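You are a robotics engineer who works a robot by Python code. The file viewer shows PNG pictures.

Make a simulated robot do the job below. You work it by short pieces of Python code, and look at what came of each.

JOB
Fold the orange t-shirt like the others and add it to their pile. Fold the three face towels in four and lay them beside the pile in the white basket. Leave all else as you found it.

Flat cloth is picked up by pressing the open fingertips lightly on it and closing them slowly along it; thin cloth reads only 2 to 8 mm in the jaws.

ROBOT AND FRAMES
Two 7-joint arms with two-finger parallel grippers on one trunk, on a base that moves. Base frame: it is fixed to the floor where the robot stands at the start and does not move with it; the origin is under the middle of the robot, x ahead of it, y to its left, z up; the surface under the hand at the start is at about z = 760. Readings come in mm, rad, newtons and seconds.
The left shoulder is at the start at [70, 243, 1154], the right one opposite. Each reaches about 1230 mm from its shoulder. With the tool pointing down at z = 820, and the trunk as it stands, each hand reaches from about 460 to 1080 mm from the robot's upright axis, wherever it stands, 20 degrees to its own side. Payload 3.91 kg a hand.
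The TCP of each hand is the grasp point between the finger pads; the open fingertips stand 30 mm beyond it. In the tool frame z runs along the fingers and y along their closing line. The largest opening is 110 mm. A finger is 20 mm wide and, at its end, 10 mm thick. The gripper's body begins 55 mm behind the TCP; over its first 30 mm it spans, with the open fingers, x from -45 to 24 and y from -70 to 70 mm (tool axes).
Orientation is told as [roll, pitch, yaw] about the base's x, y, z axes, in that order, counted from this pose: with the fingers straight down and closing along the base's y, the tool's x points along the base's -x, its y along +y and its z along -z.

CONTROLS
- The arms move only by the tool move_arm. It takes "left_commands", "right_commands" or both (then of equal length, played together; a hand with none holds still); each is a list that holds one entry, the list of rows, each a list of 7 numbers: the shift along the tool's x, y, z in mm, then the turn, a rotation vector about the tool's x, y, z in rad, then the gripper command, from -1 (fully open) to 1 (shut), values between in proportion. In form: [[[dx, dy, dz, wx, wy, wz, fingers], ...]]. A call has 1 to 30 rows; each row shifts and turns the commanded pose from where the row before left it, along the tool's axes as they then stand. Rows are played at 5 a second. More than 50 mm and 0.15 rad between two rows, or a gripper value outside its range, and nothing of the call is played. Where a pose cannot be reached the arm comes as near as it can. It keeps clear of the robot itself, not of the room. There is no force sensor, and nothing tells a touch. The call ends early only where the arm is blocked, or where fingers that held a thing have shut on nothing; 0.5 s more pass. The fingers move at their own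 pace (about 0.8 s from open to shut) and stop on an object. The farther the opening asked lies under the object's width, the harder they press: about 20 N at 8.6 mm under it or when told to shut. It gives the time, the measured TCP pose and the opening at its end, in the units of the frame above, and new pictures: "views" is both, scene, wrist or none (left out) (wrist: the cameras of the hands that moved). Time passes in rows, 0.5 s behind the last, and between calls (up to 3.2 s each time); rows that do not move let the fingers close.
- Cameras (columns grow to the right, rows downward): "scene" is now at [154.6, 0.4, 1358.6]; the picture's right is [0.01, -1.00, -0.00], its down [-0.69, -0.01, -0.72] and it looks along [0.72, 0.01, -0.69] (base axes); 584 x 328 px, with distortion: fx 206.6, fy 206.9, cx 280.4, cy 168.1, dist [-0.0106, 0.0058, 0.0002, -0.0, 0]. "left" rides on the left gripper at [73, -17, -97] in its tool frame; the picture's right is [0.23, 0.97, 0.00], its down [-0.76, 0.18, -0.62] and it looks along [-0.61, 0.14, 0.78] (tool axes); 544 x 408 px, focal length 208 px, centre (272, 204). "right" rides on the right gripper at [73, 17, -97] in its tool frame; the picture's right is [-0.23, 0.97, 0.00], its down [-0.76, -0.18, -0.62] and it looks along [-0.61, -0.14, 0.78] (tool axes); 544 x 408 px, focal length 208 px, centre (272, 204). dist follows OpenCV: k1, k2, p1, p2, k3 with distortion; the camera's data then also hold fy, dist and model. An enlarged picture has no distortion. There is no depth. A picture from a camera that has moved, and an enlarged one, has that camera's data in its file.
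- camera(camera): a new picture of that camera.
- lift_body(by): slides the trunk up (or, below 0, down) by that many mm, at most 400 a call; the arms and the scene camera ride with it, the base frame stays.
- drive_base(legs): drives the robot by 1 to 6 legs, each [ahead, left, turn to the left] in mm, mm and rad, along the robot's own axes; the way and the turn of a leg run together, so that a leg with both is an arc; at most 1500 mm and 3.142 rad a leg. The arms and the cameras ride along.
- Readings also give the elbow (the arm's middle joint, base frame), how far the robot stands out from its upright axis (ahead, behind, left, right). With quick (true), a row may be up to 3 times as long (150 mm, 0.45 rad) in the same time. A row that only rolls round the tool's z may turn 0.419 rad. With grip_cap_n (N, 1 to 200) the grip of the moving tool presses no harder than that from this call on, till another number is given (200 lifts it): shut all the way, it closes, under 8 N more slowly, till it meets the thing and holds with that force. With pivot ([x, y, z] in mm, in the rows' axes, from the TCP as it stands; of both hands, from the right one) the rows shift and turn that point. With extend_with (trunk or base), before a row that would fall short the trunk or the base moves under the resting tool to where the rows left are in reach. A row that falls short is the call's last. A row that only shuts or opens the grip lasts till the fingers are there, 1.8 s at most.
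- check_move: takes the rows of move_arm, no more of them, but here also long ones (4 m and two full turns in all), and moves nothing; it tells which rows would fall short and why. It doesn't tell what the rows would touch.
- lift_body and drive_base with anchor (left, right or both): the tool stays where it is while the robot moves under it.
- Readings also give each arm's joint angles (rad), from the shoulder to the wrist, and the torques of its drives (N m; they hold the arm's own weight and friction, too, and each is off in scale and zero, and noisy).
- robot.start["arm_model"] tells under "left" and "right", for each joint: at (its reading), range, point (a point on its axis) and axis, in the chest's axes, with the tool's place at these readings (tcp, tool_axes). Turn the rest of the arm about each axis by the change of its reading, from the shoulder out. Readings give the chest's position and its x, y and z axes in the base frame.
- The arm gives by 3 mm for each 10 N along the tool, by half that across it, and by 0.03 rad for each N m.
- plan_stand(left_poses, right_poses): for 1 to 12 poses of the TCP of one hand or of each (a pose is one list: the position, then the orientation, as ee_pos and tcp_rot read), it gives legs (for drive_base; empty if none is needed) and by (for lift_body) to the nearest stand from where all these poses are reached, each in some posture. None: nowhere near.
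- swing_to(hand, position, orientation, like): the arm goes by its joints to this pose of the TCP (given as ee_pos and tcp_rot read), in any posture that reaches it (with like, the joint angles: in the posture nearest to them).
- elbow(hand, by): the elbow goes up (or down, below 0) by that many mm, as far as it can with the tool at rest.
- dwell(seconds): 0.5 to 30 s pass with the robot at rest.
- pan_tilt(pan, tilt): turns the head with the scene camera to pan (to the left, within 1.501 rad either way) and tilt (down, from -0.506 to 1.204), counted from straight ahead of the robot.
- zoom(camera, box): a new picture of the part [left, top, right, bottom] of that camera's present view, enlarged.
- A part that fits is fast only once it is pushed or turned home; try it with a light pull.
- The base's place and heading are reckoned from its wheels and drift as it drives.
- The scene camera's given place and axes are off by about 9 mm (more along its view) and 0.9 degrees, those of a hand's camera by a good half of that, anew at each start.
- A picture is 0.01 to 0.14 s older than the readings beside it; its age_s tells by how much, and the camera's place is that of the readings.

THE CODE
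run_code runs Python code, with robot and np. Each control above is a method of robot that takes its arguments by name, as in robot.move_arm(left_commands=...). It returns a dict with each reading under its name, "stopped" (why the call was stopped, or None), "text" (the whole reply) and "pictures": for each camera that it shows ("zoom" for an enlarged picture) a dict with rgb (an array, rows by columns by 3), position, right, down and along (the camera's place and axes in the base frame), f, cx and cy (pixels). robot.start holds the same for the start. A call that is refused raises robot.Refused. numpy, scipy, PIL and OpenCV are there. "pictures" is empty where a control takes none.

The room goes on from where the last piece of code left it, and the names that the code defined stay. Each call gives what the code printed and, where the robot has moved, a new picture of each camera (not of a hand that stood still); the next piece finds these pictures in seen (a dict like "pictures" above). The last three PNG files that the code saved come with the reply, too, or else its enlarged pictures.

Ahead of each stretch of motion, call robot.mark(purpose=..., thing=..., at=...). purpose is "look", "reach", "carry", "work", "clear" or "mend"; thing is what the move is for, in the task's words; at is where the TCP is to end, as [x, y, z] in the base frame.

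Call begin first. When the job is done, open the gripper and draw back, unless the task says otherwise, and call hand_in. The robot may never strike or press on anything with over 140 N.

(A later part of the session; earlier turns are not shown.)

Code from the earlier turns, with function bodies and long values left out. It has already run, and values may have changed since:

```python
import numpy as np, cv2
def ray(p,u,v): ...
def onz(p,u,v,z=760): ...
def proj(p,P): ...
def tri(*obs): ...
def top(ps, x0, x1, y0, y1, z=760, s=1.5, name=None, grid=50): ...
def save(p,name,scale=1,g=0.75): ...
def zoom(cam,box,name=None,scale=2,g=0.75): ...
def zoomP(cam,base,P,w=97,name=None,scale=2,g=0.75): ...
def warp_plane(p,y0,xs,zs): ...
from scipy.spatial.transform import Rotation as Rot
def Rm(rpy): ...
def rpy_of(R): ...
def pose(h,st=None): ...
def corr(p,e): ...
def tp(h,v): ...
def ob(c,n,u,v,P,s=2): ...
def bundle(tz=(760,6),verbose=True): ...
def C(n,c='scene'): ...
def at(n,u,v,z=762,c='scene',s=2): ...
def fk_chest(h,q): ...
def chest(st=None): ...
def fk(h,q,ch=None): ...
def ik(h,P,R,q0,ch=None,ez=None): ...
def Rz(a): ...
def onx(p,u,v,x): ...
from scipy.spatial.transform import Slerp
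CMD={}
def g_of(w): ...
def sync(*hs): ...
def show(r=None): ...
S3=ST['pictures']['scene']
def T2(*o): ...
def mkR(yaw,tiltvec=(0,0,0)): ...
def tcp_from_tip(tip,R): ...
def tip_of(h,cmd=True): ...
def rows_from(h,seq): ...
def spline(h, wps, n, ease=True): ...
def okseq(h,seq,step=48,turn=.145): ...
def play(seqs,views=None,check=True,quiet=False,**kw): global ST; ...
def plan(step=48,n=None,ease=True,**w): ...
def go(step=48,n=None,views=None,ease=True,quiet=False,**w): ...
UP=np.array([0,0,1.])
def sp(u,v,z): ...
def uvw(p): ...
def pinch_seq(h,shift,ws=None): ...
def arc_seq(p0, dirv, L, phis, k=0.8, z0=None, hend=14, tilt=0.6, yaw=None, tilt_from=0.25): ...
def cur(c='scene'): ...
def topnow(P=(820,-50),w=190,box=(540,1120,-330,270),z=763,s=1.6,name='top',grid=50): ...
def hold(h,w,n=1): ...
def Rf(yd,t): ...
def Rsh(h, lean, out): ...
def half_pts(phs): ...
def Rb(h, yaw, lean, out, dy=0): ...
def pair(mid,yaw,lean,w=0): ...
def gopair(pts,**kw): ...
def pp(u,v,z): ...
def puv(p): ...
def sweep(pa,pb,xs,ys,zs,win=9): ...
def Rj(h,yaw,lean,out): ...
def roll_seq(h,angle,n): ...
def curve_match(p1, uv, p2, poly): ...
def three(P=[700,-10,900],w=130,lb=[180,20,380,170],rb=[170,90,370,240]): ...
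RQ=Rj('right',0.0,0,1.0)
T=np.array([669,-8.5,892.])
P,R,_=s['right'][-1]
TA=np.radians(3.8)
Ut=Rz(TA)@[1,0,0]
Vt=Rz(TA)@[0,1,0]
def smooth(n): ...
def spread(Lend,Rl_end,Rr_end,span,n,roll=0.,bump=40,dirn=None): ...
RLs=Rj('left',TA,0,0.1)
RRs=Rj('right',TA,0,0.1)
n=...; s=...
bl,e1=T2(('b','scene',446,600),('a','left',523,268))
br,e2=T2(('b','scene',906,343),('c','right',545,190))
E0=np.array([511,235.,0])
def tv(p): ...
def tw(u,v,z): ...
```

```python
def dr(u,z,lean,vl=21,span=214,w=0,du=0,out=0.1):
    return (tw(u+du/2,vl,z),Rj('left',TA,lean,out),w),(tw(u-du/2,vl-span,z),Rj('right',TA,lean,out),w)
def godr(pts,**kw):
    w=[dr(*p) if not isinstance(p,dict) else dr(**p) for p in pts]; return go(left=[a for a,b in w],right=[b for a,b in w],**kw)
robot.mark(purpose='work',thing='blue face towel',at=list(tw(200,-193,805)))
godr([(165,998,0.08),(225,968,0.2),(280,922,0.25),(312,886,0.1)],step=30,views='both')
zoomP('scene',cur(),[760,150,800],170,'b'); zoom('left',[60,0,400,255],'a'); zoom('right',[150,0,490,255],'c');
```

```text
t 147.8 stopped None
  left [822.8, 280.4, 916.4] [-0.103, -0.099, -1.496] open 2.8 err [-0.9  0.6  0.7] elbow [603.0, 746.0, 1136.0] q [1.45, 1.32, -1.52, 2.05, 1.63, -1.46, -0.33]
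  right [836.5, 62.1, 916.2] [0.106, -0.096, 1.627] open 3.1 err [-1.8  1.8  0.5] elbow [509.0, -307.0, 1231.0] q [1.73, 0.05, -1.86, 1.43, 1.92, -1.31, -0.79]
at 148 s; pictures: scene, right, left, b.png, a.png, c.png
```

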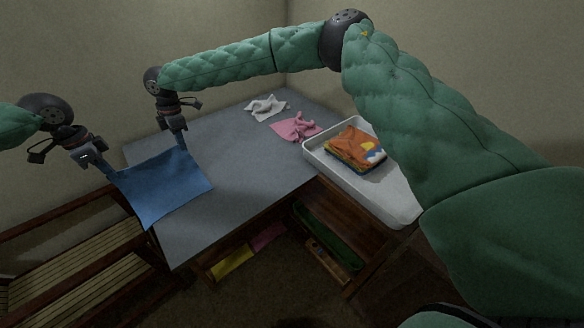

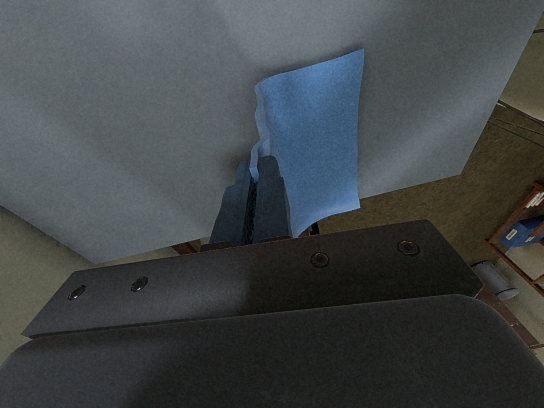

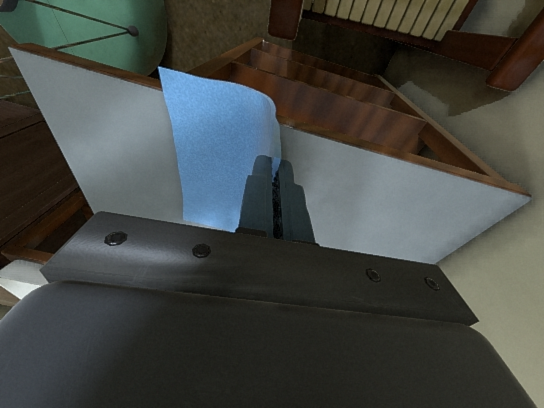

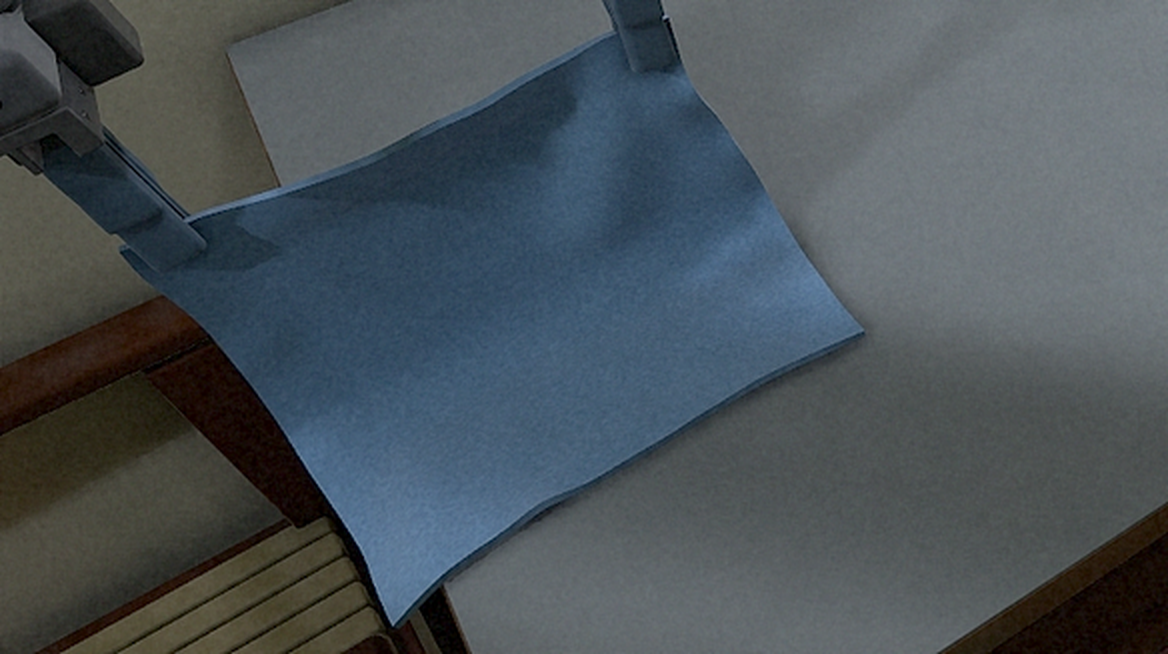

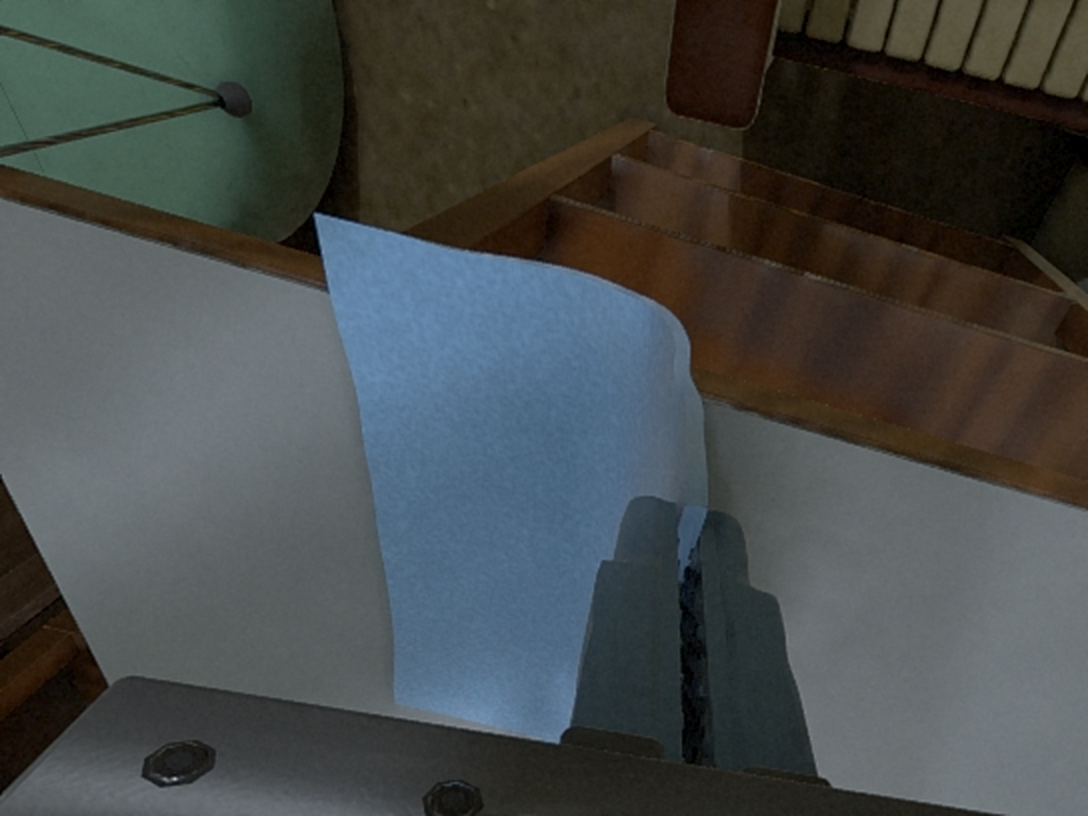

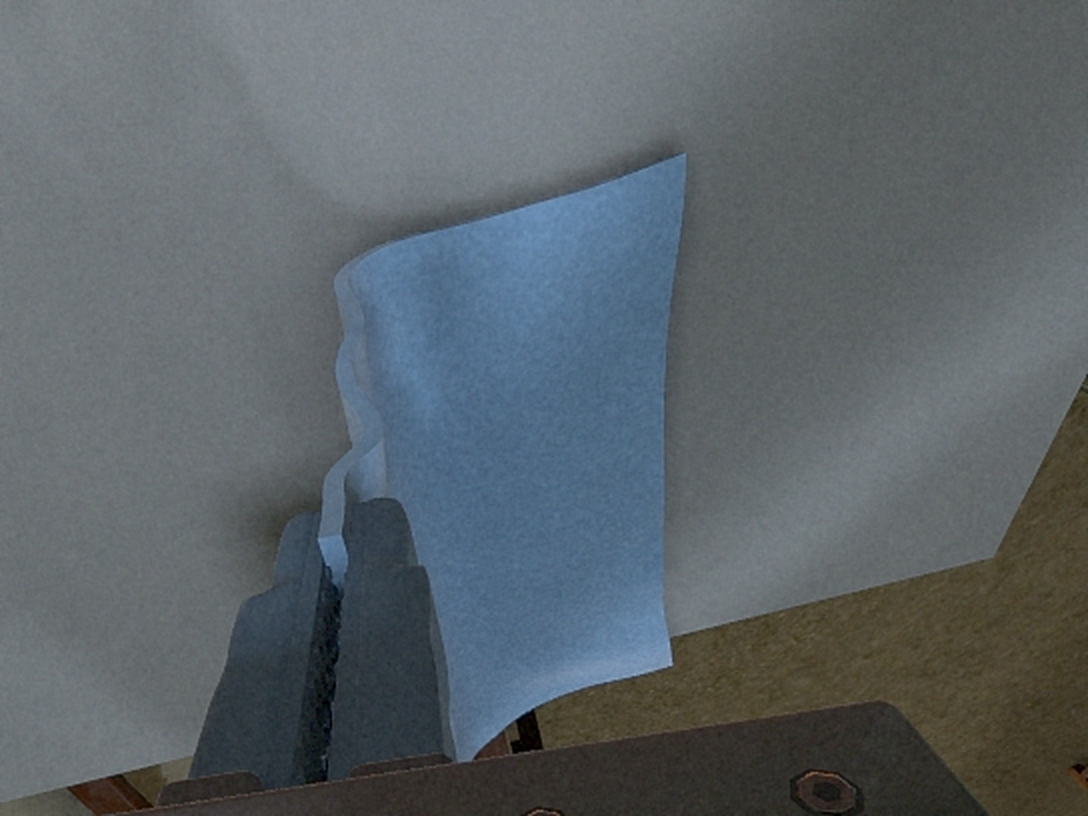

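```python
bl,e1=T2(('b','scene',392,626),('a','left',314,213),('c','right',672,666)); br,e2=T2(('b','scene',864,332),('c','right',686,153),('a','left',395,705))
print(tv(bl),e1,tv(br),e2)
print([tv(at('a',u,v,764,'left')) for u,v in [(355,385),(450,246),(550,263)]],[tv(at('c',u,v,764,'right')) for u,v in [(665,380),(570,193),(440,228)]])
```

```text
[168.2  26.3 757.9] [0.9, 1.4, 0.8] [ 184.1 -217.5  765.8] [0.3, 1.0, 1.1]
[array([178.2, -27.4, 764. ]), array([215.8,  31.2, 764. ]), array([249.5,  34.9, 764. ])] [array([ 186.3, -146.4,  764. ]), array([ 220.7, -215.8,  764. ]), array([ 262.4, -216.6,  764. ])]
at 148 s; pictures: none, as the robot has not moved
```

```python
godr([dict(u=283,z=878,lean=-0.12,vl=20,span=215,du=-6),dict(u=238,z=852,lean=-0.38,vl=18,span=216,du=-14),dict(u=205,z=812,lean=-0.58,vl=16,span=216,du=-22),dict(u=193,z=778,lean=-0.65,vl=16,span=216,du=-24)],step=28,views='both')
zoomP('scene',cur(),[760,150,780],150,'b'); zoom('left',[150,60,450,285],'a'); zoom('right',[100,60,400,285],'c');
```

```text
CHECK left hand would fall short: row 9, 10 (row 9: joint 4 at its end (1 is at the shoulder); short by 11.0 mm and 0.035 rad; the last pose is in reach with the trunk moved by 50.0 mm; with extend_with the robot looks for a place from which the rows are in reach)
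Traceback (most recent call last):
  File "code65", line 2, in <module>
    godr([dict(u=283,z=878,lean=-0.12,vl=20,span=215,du=-6),dict(u=238,z=852,lean=-0.38,vl=18,span=216,du=-14),dict(u=205,z=812,lean=-0.58,vl=16,span=216,du=-22),dict(u=193,z=778,lean=-0.65,vl=16,span=216,du=-24)],step=28,views='both')
    ~~~~^^^^^^^^^^^^^^^^^^^^^^^^^^^^^^^^^^^^^^^^^^^^^^^^^^^^^^^^^^^^^^^^^^^^^^^^^^^^^^^^^^^^^^^^^^^^^^^^^^^^^^^^^^^^^^^^^^^^^^^^^^^^^^^^^^^^^^^^^^^^^^^^^^^^^^^^^^^^^^^^^^^^^^^^^^^^^^^^^^^^^^^^^^^^^^^^^^^^^^^^^^^^^^^^^^^^^^^^^^^^^^^^^^^
  File "code63", line 5, in godr
    w=[dr(*p) if not isinstance(p,dict) else dr(**p) for p in pts]; return go(left=[a for a,b in w],right=[b for a,b in w],**kw)
                                                                           ~~^^^^^^^^^^^^^^^^^^^^^^^^^^^^^^^^^^^^^^^^^^^^^^^^^^^
  File "code15", line 48, in go
    def go(step=48,n=None,views=None,ease=True,quiet=False,**w): return play(plan(step,n,ease,**w),views=views,quiet=quiet)
                                                                        ~~~~^^^^^^^^^^^^^^^^^^^^^^^^^^^^^^^^^^^^^^^^^^^^^^^
  File "code15", line 35, in play
    if 'every row is in reach' not in c['text']: print('CHECK',c['text']); raise RuntimeError('not in reach')
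                                                                           ^^^^^^^^^^^^^^^^^^^^^^^^^^^^^^^^^^
RuntimeError: not in reach
at 148 s; pictures: scene
```

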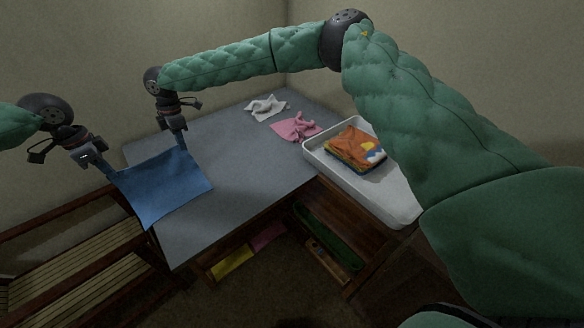

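```python
def dr(u,z,lean,vl=21,span=214,w=0,du=0,out=0.1,kl=1.):
    return (tw(u+du/2,vl,z),Rj('left',TA,lean*kl,out),w),(tw(u-du/2,vl-span,z),Rj('right',TA,lean,out),w)
godr([dict(u=283,z=878,lean=-0.12,vl=20,span=215,du=-6,kl=.65),dict(u=238,z=852,lean=-0.38,vl=18,span=216,du=-14,kl=.65),dict(u=205,z=812,lean=-0.58,vl=16,span=216,du=-22,kl=.65),dict(u=193,z=777,lean=-0.65,vl=16,span=216,du=-24,kl=.68)],step=28,views='both')
zoomP('scene',cur(),[760,150,780],150,'b'); zoom('left',[150,60,450,285],'a'); zoom('right',[100,60,400,285],'c');
```

```text
t 151.3 stopped None
  left [676.0, 265.4, 805.3] [0.442, -0.094, -1.548] open 2.8 err [-1.6  0.3  1.3] elbow [579.0, 765.0, 1101.0] q [1.24, 1.36, -1.7, 2.49, 0.69, -1.33, 0.21]
  right [707.5, 47.2, 803.5] [-0.655, -0.08, 1.698] open 3.1 err [-3.5  2.4  2.7] elbow [454.0, -407.0, 1183.0] q [1.66, 0.26, -2.06, 2.04, 0.67, -0.94, 0.09]
at 151 s; pictures: scene, right, left, b.png, a.png, c.png
```

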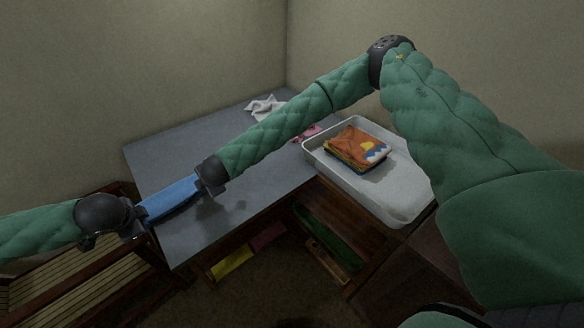

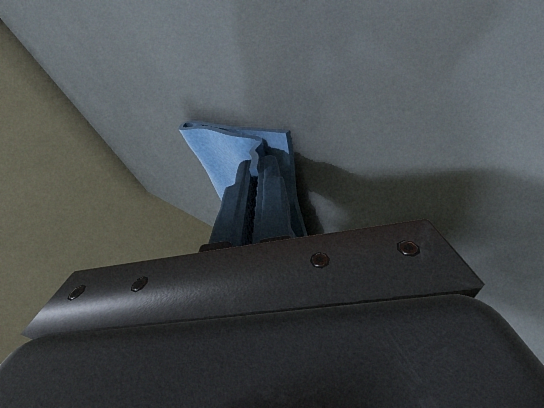

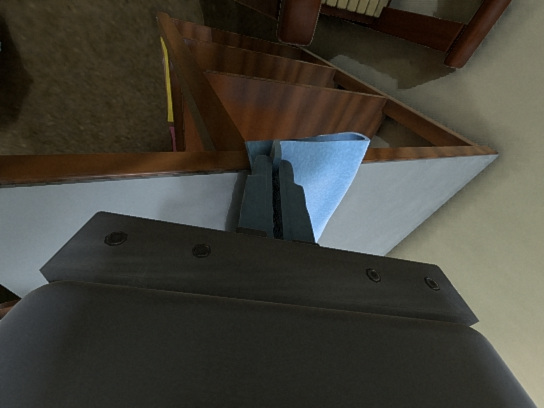

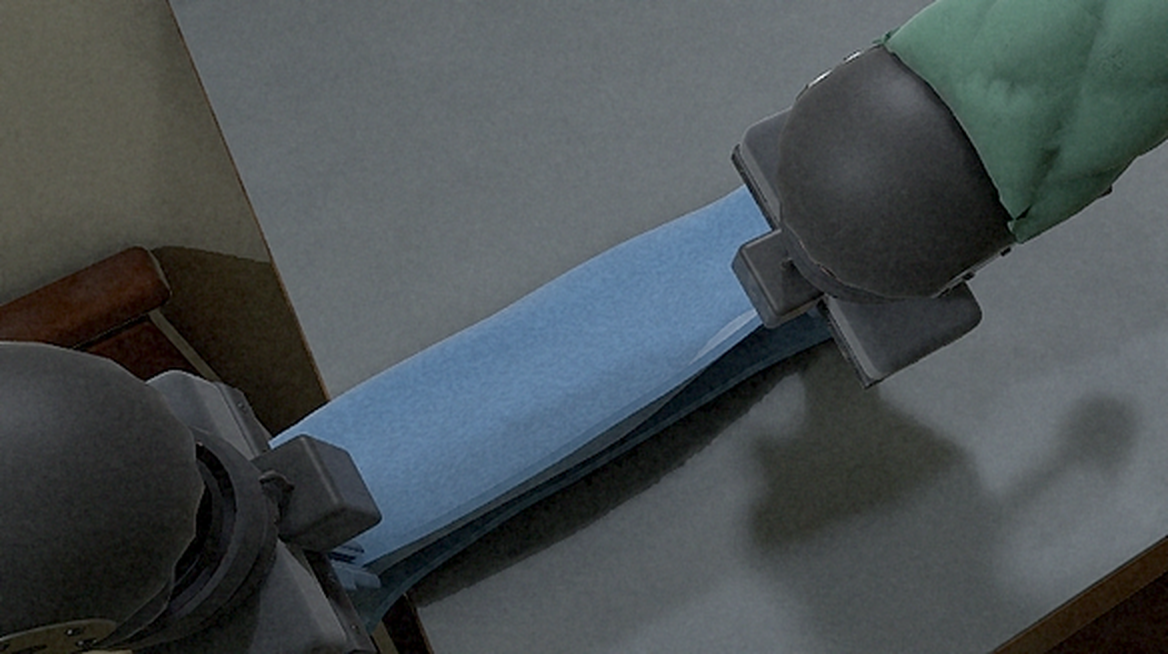

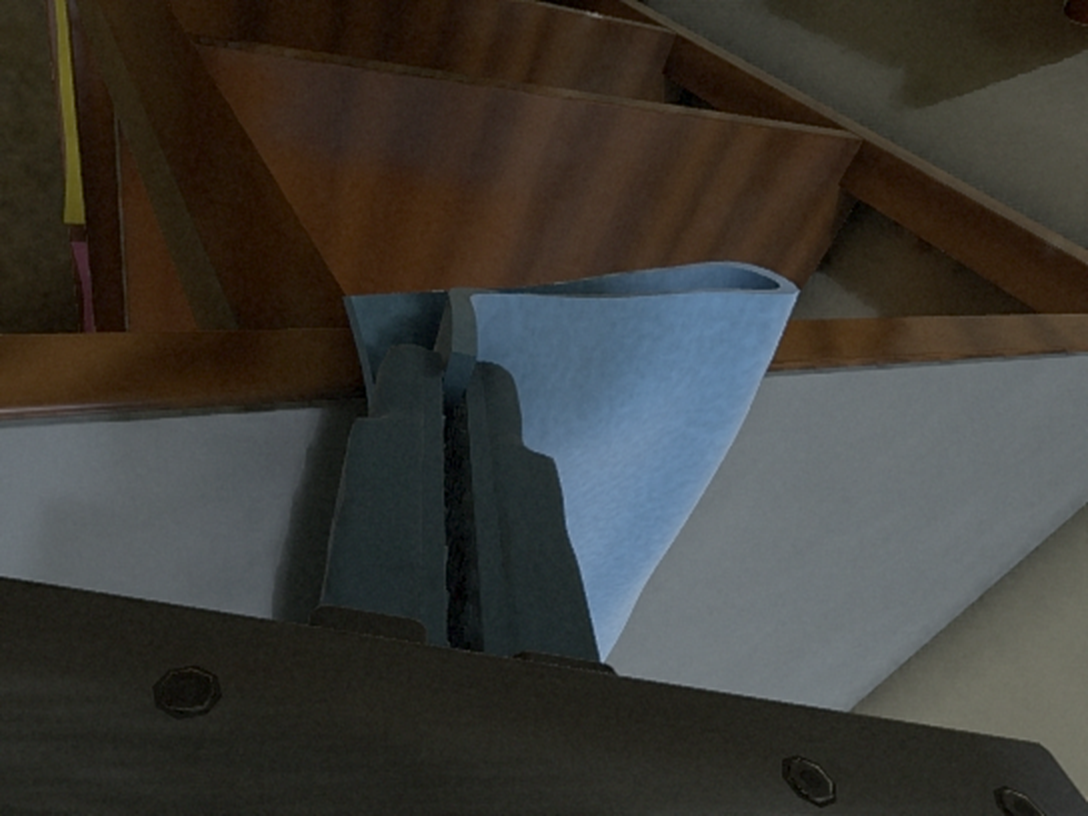

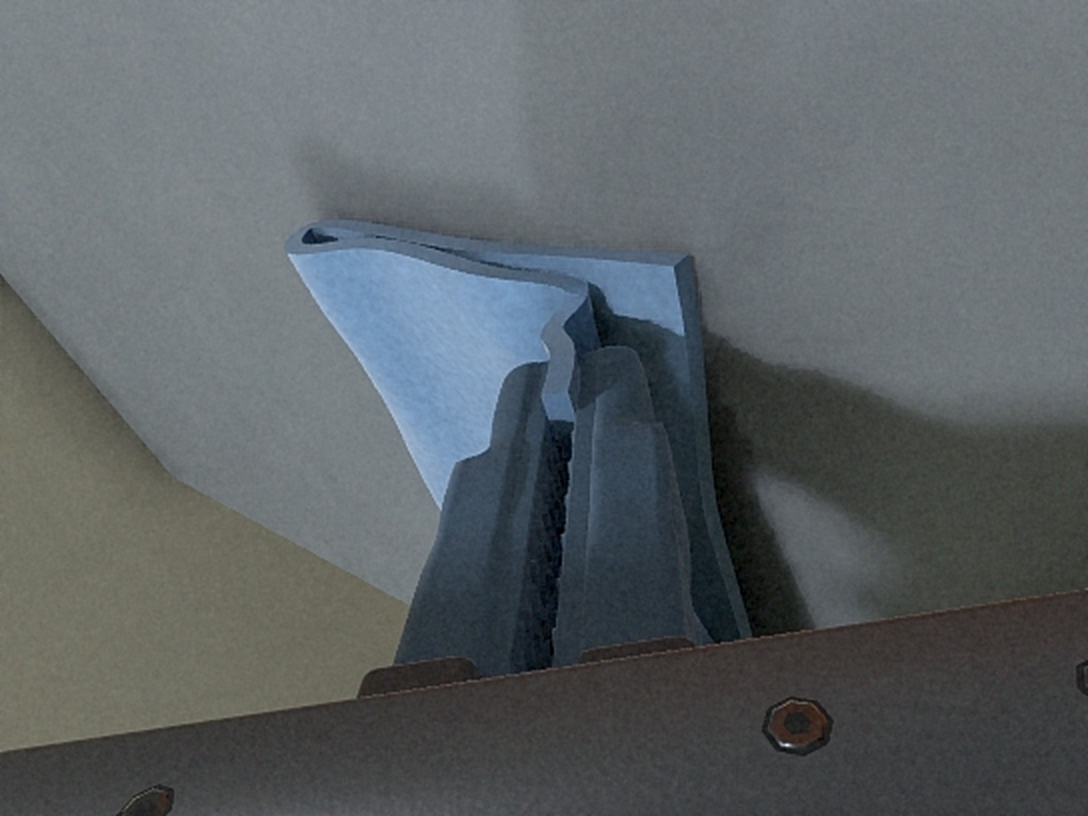

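```python
print('bottom',tv(at('a',345,297,758,'left')),tv(at('c',692,256,760,'right')),'fold',tv(at('a',797,292,766,'left')),tv(at('c',286,246,768,'right')),'tips',tv(tip_of('left',False)),tv(tip_of('right',False)))
print('bend',tv(at('c',588,285,767,'right')),tv(at('a',452,290,766,'left')))
```

```text
bottom [165.8  28.5 758. ] [ 183.4 -217.9  760. ] fold [277.6  34.4 766. ] [ 301.9 -212.7  768. ] tips [179.4  16.3 778.3] [ 201.7 -197.4  779.8]
bend [ 202.2 -214.1  767. ] [183.3  34.6 766. ]
at 151 s; pictures: none, as the robot has not moved
```

```python
s=plan(step=8,left=[(tip_of('left')+Ut*2-UP*1,CMD['left'][1],0)],right=[(tip_of('right')+Ut*8-UP*2,CMD['right'][1],0)])
for h in s: s[h]+=[(s[h][-1][0],s[h][-1][1],17)]*2
robot.mark(purpose='clear',thing='blue face towel',at=list(tw(190,-240,860)))
play(s,quiet=True)
def Rside(t,yaw=None):  # jaws across the table's left edge; t>0: body to the left
    yaw=TA if yaw is None else yaw
    return Rot.from_rotvec(-(Rz(yaw)@[1,0,0])*t).as_matrix()@mkR(yaw)
def back(h,d): return tip_of(h)-CMD[h][1][:,2]*d
RG=Rside(0.87)
robot.mark(purpose='reach',thing='blue face towel',at=list(tw(224,33,783)))
RW=Rside(0.0)
Lmid=Slerp([0,1],Rot.from_matrix(np.array([CMD['left'][1],RG])))
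Rmid=Slerp([0,1],Rot.from_matrix(np.array([CMD['right'][1],RW])))
go(step=45,left=[(back('left',22)+Vt*8,Lmid(0.12).as_matrix(),22),(tw(195,62,825),Lmid(0.55).as_matrix(),44),(tw(224,10,764)-RG[:,2]*50,RG,56)],
   right=[(back('right',36),Rmid(0.06).as_matrix(),22),(tw(180,-330,865),Rmid(0.5).as_matrix(),34),(tw(200,-480,880),RW,40)],views='both')
zoomP('scene',cur(),[740,150,770],150,'b'); zoom('left',[100,40,420,280],'a'); topnow(P=(740,150),w=150,box=(620,880,-20,320),z=767,s=3,grid=20)
```

```text
t 156.8 stopped None
  left [729.3, 321.3, 816.8] [-0.871, 0.005, 0.063] open 56.6 err [-0.5  0.5  1.2] elbow [459.0, 846.0, 1151.0] q [1.19, 1.64, -1.68, 2.2, 2.1, -0.48, 0.52]
  right [739.8, -229.3, 911.4] [0.0, 0.0, 0.068] open 40.9 err [-2.6  1.4  1.4] elbow [337.0, -520.0, 1212.0] q [1.71, 0.56, -1.85, 1.74, 1.65, -1.35, 0.65]
at 157 s; pictures: scene, right, left, b.png, a.png, top.png
```

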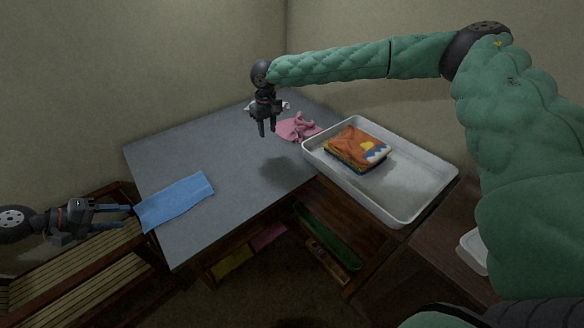

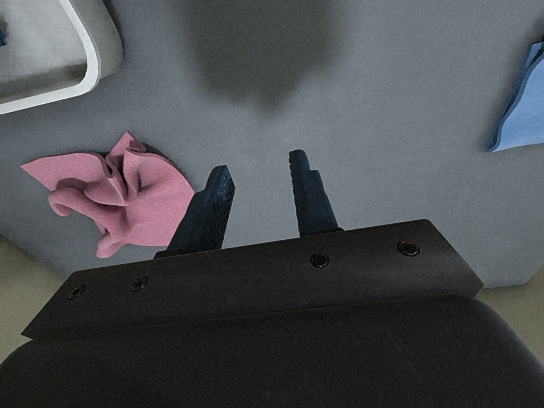

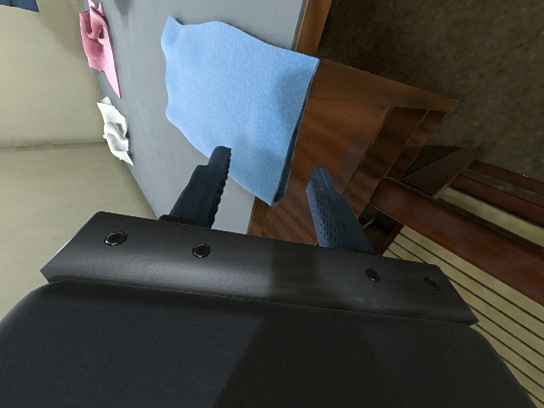

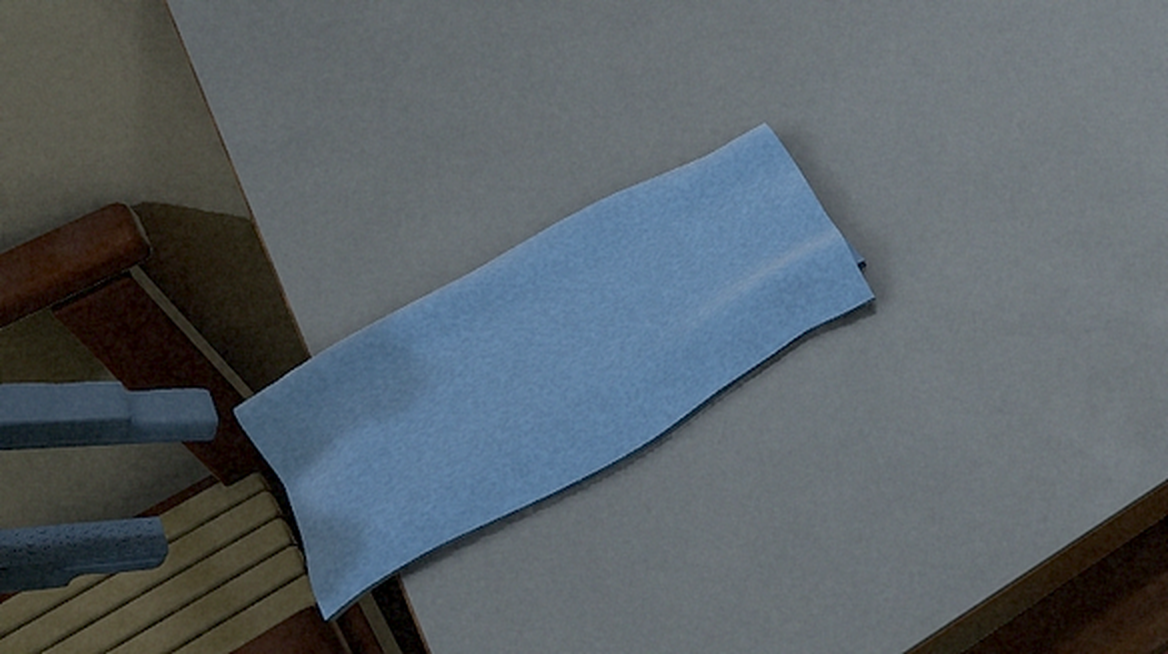

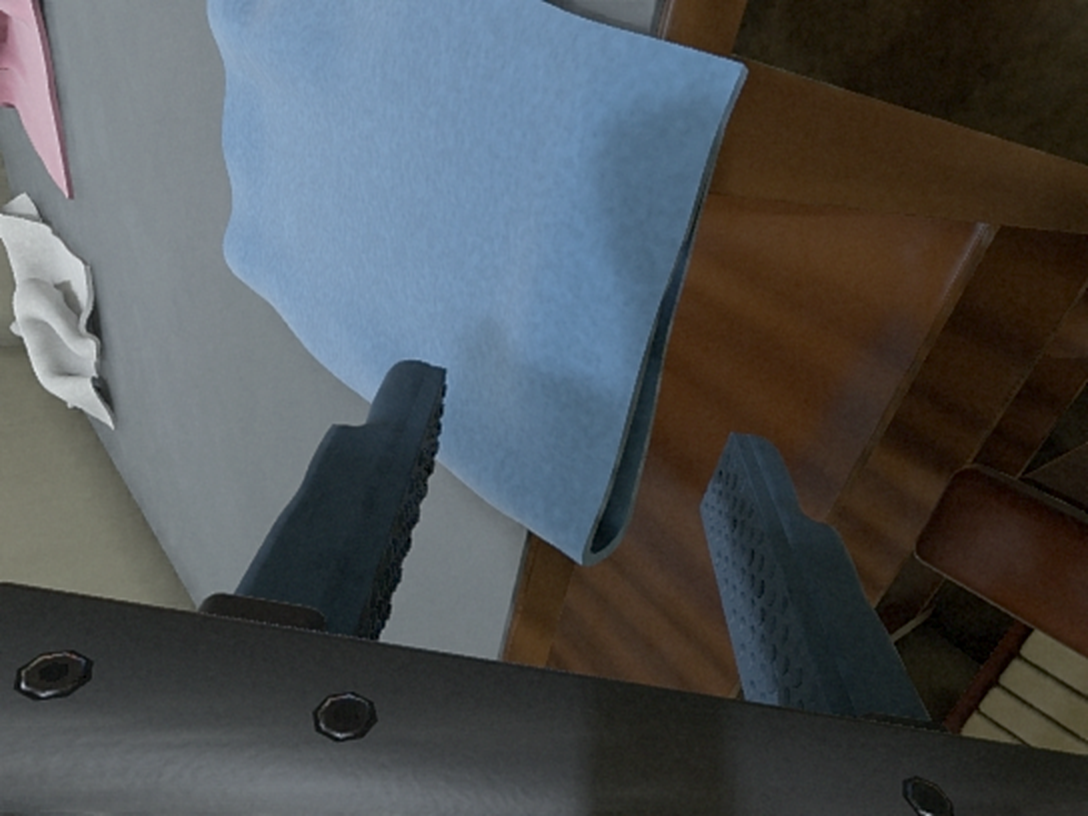

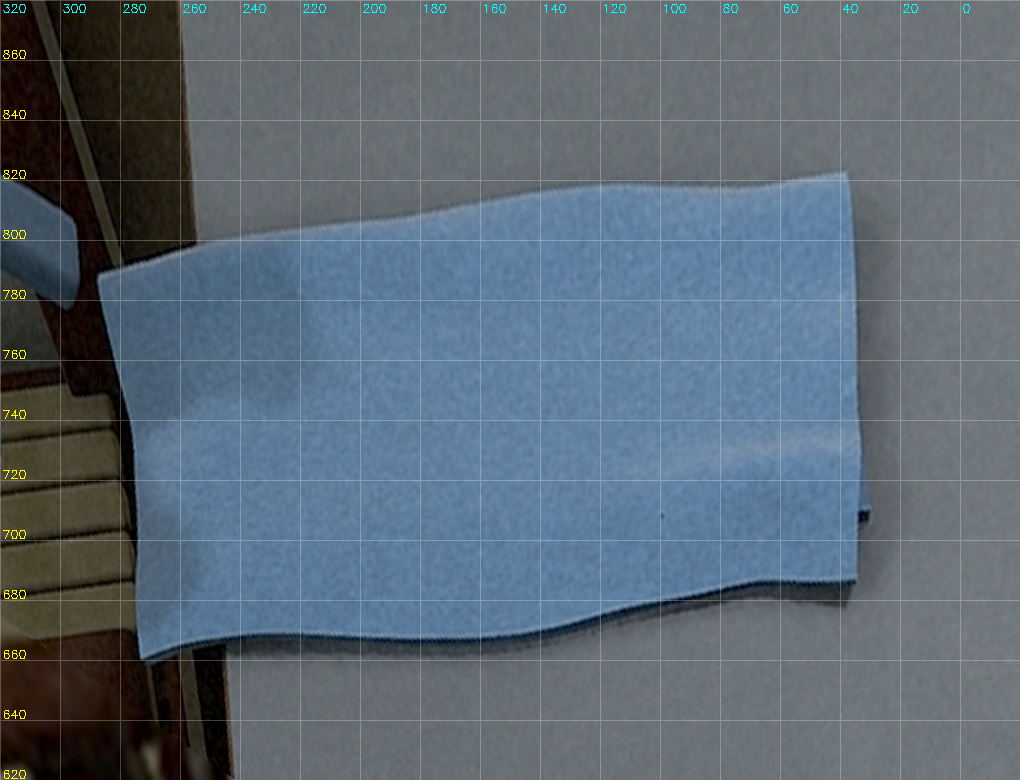

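```python
robot.mark(purpose='mend',thing='blue face towel',at=list(tw(232,-125,795)))
go(step=46,right=[(tw(208,-200,815),RW,90),(tw(212,-125,780),RW,100)],quiet=True)
s=plan(step=8,right=[(tw(212,-125,763.5),RW,100)]); play(s)
go(step=6,right=[(tw(231,-125,763.5),RW,100)])
go(step=46,right=[(tw(231,-135,800),RW,90),(tw(215,-300,860),RW,60),(tw(205,-470,880),RW,40)],views='both')
topnow(P=(740,150),w=150,box=(620,880,-20,320),z=767,s=3,grid=20); zoom('left',[100,0,420,240],'a'); zoom('right',[424,20,544,170],'c');
```

```text
t 160.2 stopped None
  left [729.3, 321.0, 816.8] [-0.871, 0.005, 0.063] open 56.6 err [-0.5  0.2  1.2] elbow [460.0, 845.0, 1150.0] q [1.18, 1.64, -1.66, 2.2, 2.08, -0.48, 0.54]
  right [728.3, 126.0, 796.9] [-0.002, 0.005, 0.065] open 100.0 err [-2.5  1.7  3.4] elbow [515.0, -306.0, 1145.0] q [1.57, 0.04, -1.88, 1.69, 1.53, -1.26, 1.14]
t 161.5 stopped None
  left [729.3, 320.9, 816.5] [-0.871, 0.005, 0.063] open 56.6 err [-0.5  0.1  0.9] elbow [460.0, 845.0, 1150.0] q [1.18, 1.64, -1.66, 2.2, 2.09, -0.48, 0.54]
  right [745.6, 127.2, 796.6] [-0.002, 0.012, 0.065] open 99.7 err [-4.2  1.6  3.1] elbow [518.0, -298.0, 1140.0] q [1.57, 0.03, -1.87, 1.63, 1.55, -1.28, 1.1]
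t 164.6 stopped None
  left [729.6, 320.9, 816.3] [-0.871, 0.005, 0.063] open 56.6 err [-0.2  0.1  0.7] elbow [459.0, 846.0, 1150.0] q [1.22, 1.64, -1.7, 2.2, 2.09, -0.48, 0.52]
  right [744.4, -218.9, 911.5] [-0.002, 0.0, 0.066] open 39.2 err [-2.3  1.5  1.5] elbow [345.0, -514.0, 1211.0] q [1.71, 0.55, -1.84, 1.74, 1.65, -1.35, 0.66]
at 165 s; pictures: scene, right, top.png, a.png, c.png
```

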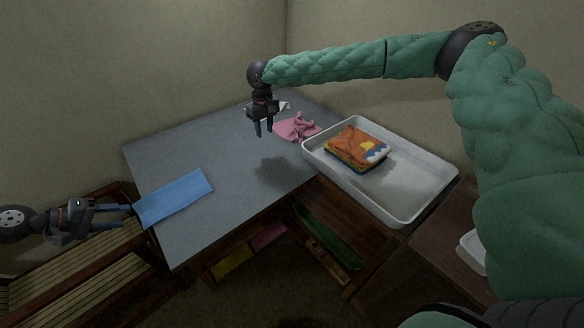

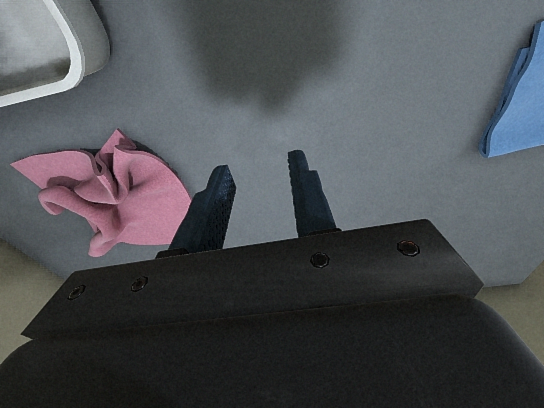

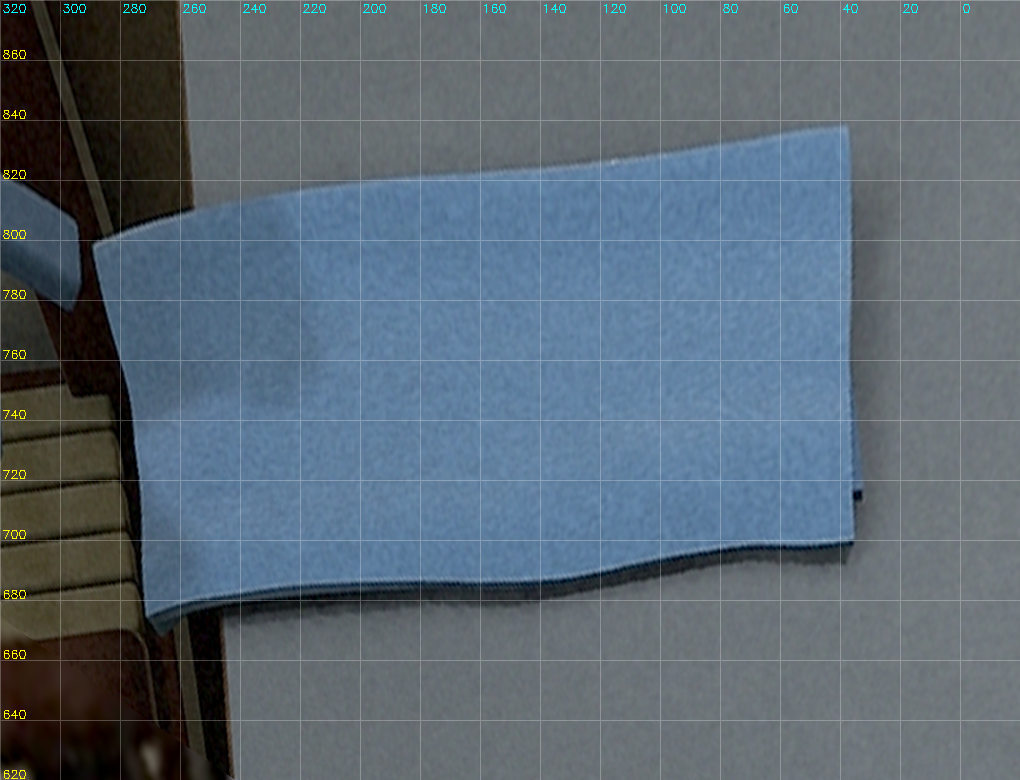

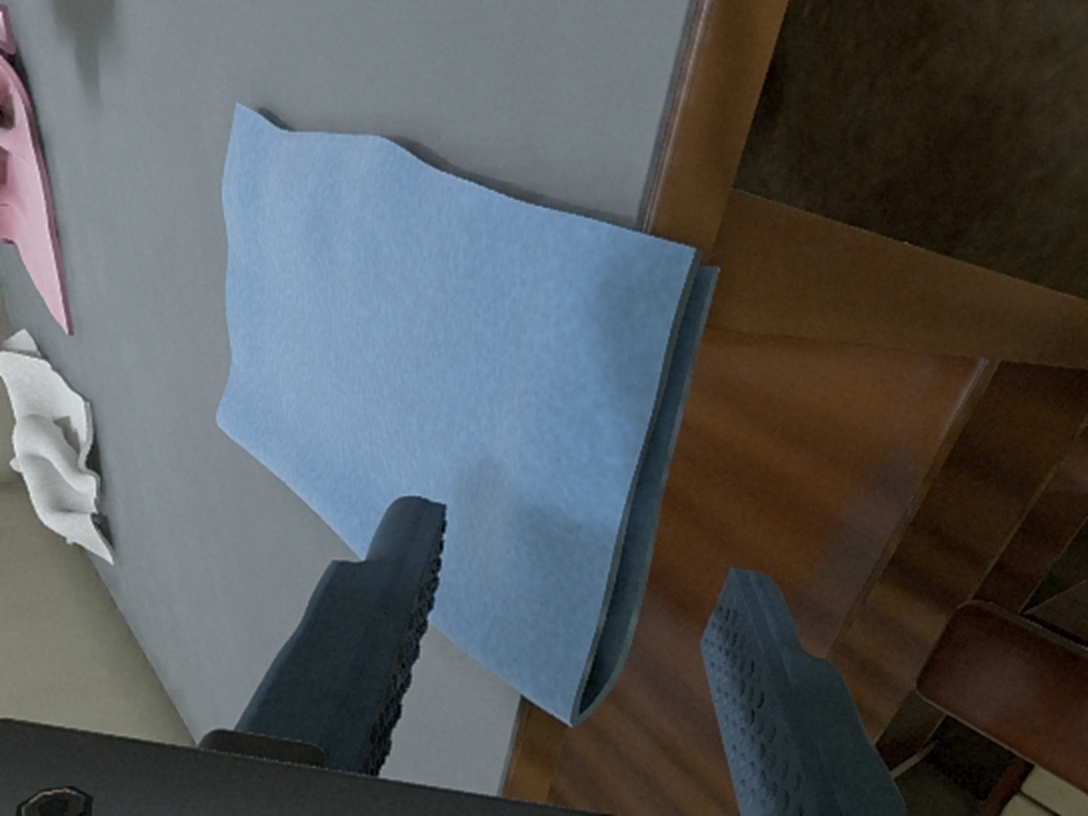

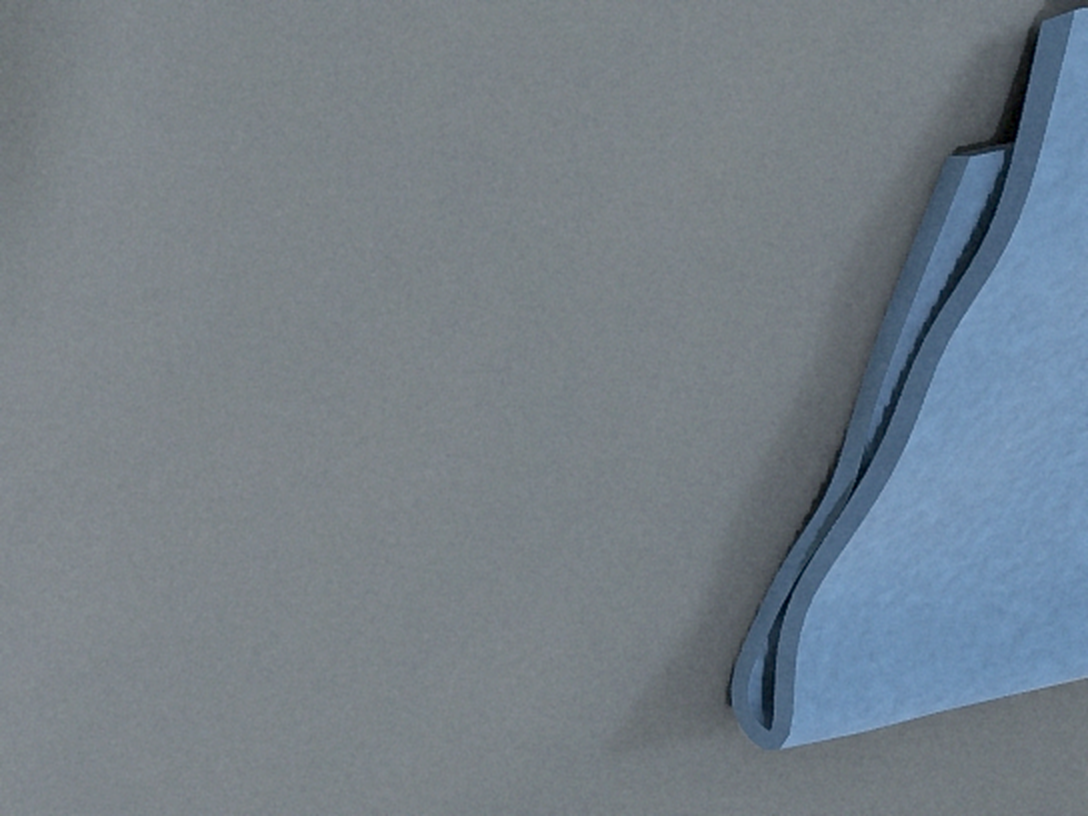

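```python
pb=proj(C('last'),[[668,266,767],[676,272,767],[799,289,767]])[0]*2
for uv,q in zip(pb,[(718,268),(697,249),(575,724)]): X,e=T2(('last','scene',*uv),('a','left',*q)); print(tv(X),e)
y2=np.radians(7.5); RG=Rside(0.87,y2); G=tw(231,8.5,763)
robot.mark(purpose='reach',thing='blue face towel',at=list(tcp_from_tip(G,RG)))
s=plan(step=18,left=[(G-RG[:,2]*28,RG,62),(G,RG,62)]); P,R,_=s['left'][-1]; s['left']+=[(P,R,w) for w in (40,20,0,0)]
play(s,views='both'); zoom('left',[150,60,390,240],'a');
```

```text
[169.6  23.6 753.9] [0.0, 0.0]
[167.1  26.4 766.1] [0.6, 0.6]
[287.8  34.2 768.7] [0.9, 0.9]
t 167.3 stopped None
  left [736.8, 282.3, 784.9] [-0.871, 0.002, 0.127] open 7.0 err [-1.1  0.8  2.6] elbow [498.0, 824.0, 1130.0] q [1.17, 1.55, -1.71, 2.19, 1.88, -0.36, 0.76]
  right [744.2, -219.1, 911.1] [0.0, 0.0, 0.066] open 39.2 err [-2.5  1.3  1.1] elbow [345.0, -514.0, 1211.0] q [1.71, 0.55, -1.84, 1.74, 1.65, -1.35, 0.66]
at 167 s; pictures: scene, left, a.png
```

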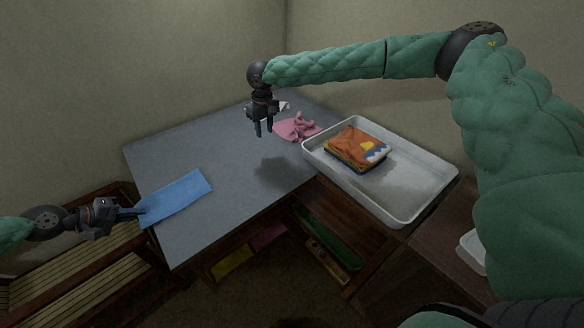

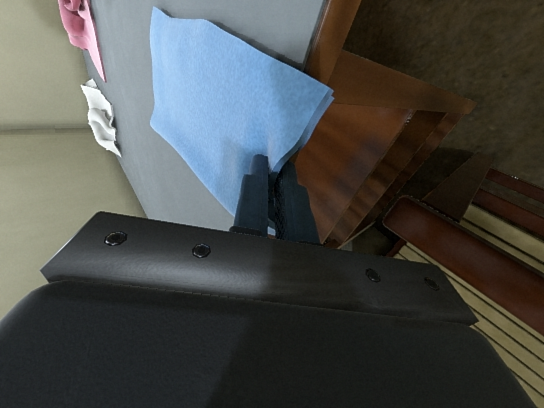

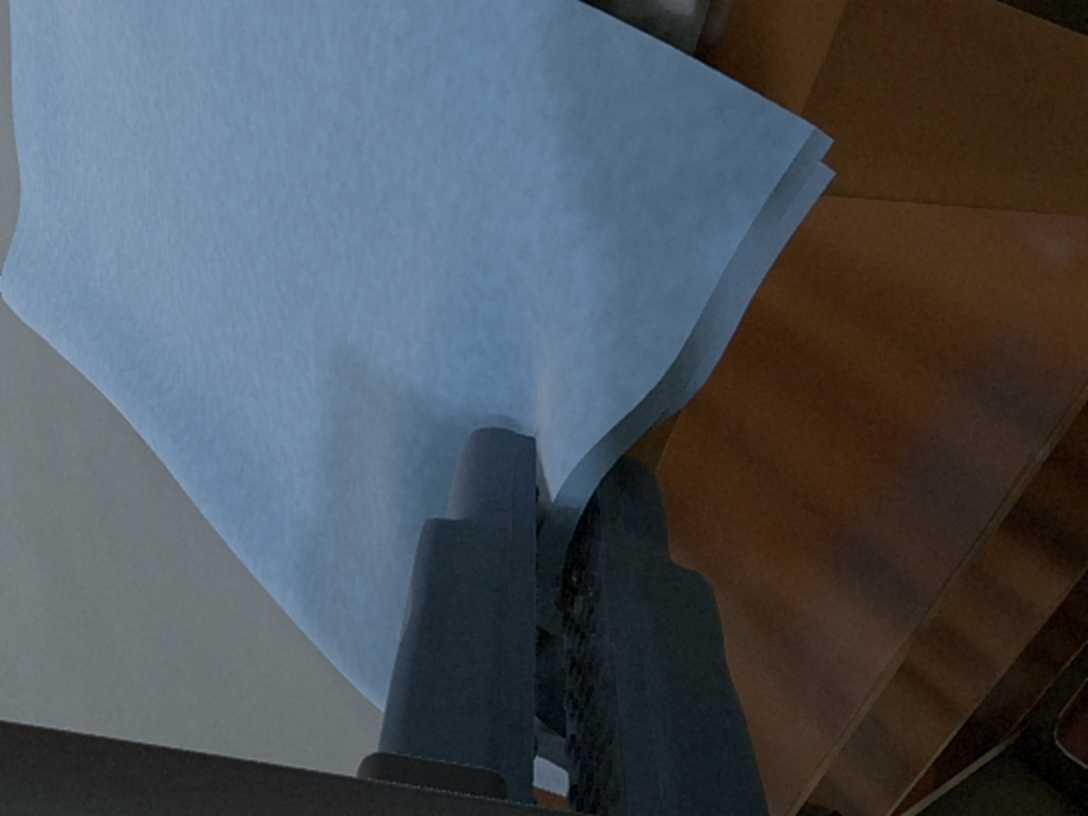

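```python
def fold2(p0,p1,y0,y1,t0=0.87,t1=-0.6,H=88,phs=(10,28,50,75,100,125,148,166,180)):
    out=[]
    for ph in np.radians(phs):
        f=ph/np.pi; k=(1-np.cos(ph))/2
        p=p0+(p1-p0)*k+UP*H*np.sin(ph); tt=t0+(t1-t0)*np.clip((f-0.03)/0.85,0,1)
        out.append((p,Rside(tt,y0+(y1-y0)*f),0))
    return out
G1=tw(239,-188,781)
robot.mark(purpose='work',thing='blue face towel',at=list(G1+UP*25))
go(step=32,left=fold2(G,G1,y2,np.radians(3.5)),views='both')
topnow(P=(760,90),w=130,box=(620,880,-20,320),z=772,s=3,grid=20); zoom('left',[130,40,430,265],'a'); zoom('right',[424,20,544,170],'c');
```

```text
t 170.6 stopped None
  left [761.8, 46.5, 808.9] [0.607, -0.002, 0.063] open 5.3 err [-1.2  0.2  3.1] elbow [768.0, 407.0, 1157.0] q [1.61, 0.6, -1.97, 1.82, 1.59, -1.8, 1.73]
  right [743.9, -219.1, 911.6] [0.0, 0.0, 0.066] open 39.2 err [-2.8  1.3  1.6] elbow [345.0, -514.0, 1213.0] q [1.72, 0.55, -1.84, 1.75, 1.65, -1.35, 0.67]
at 171 s; pictures: scene, left, top.png, a.png, c.png
```

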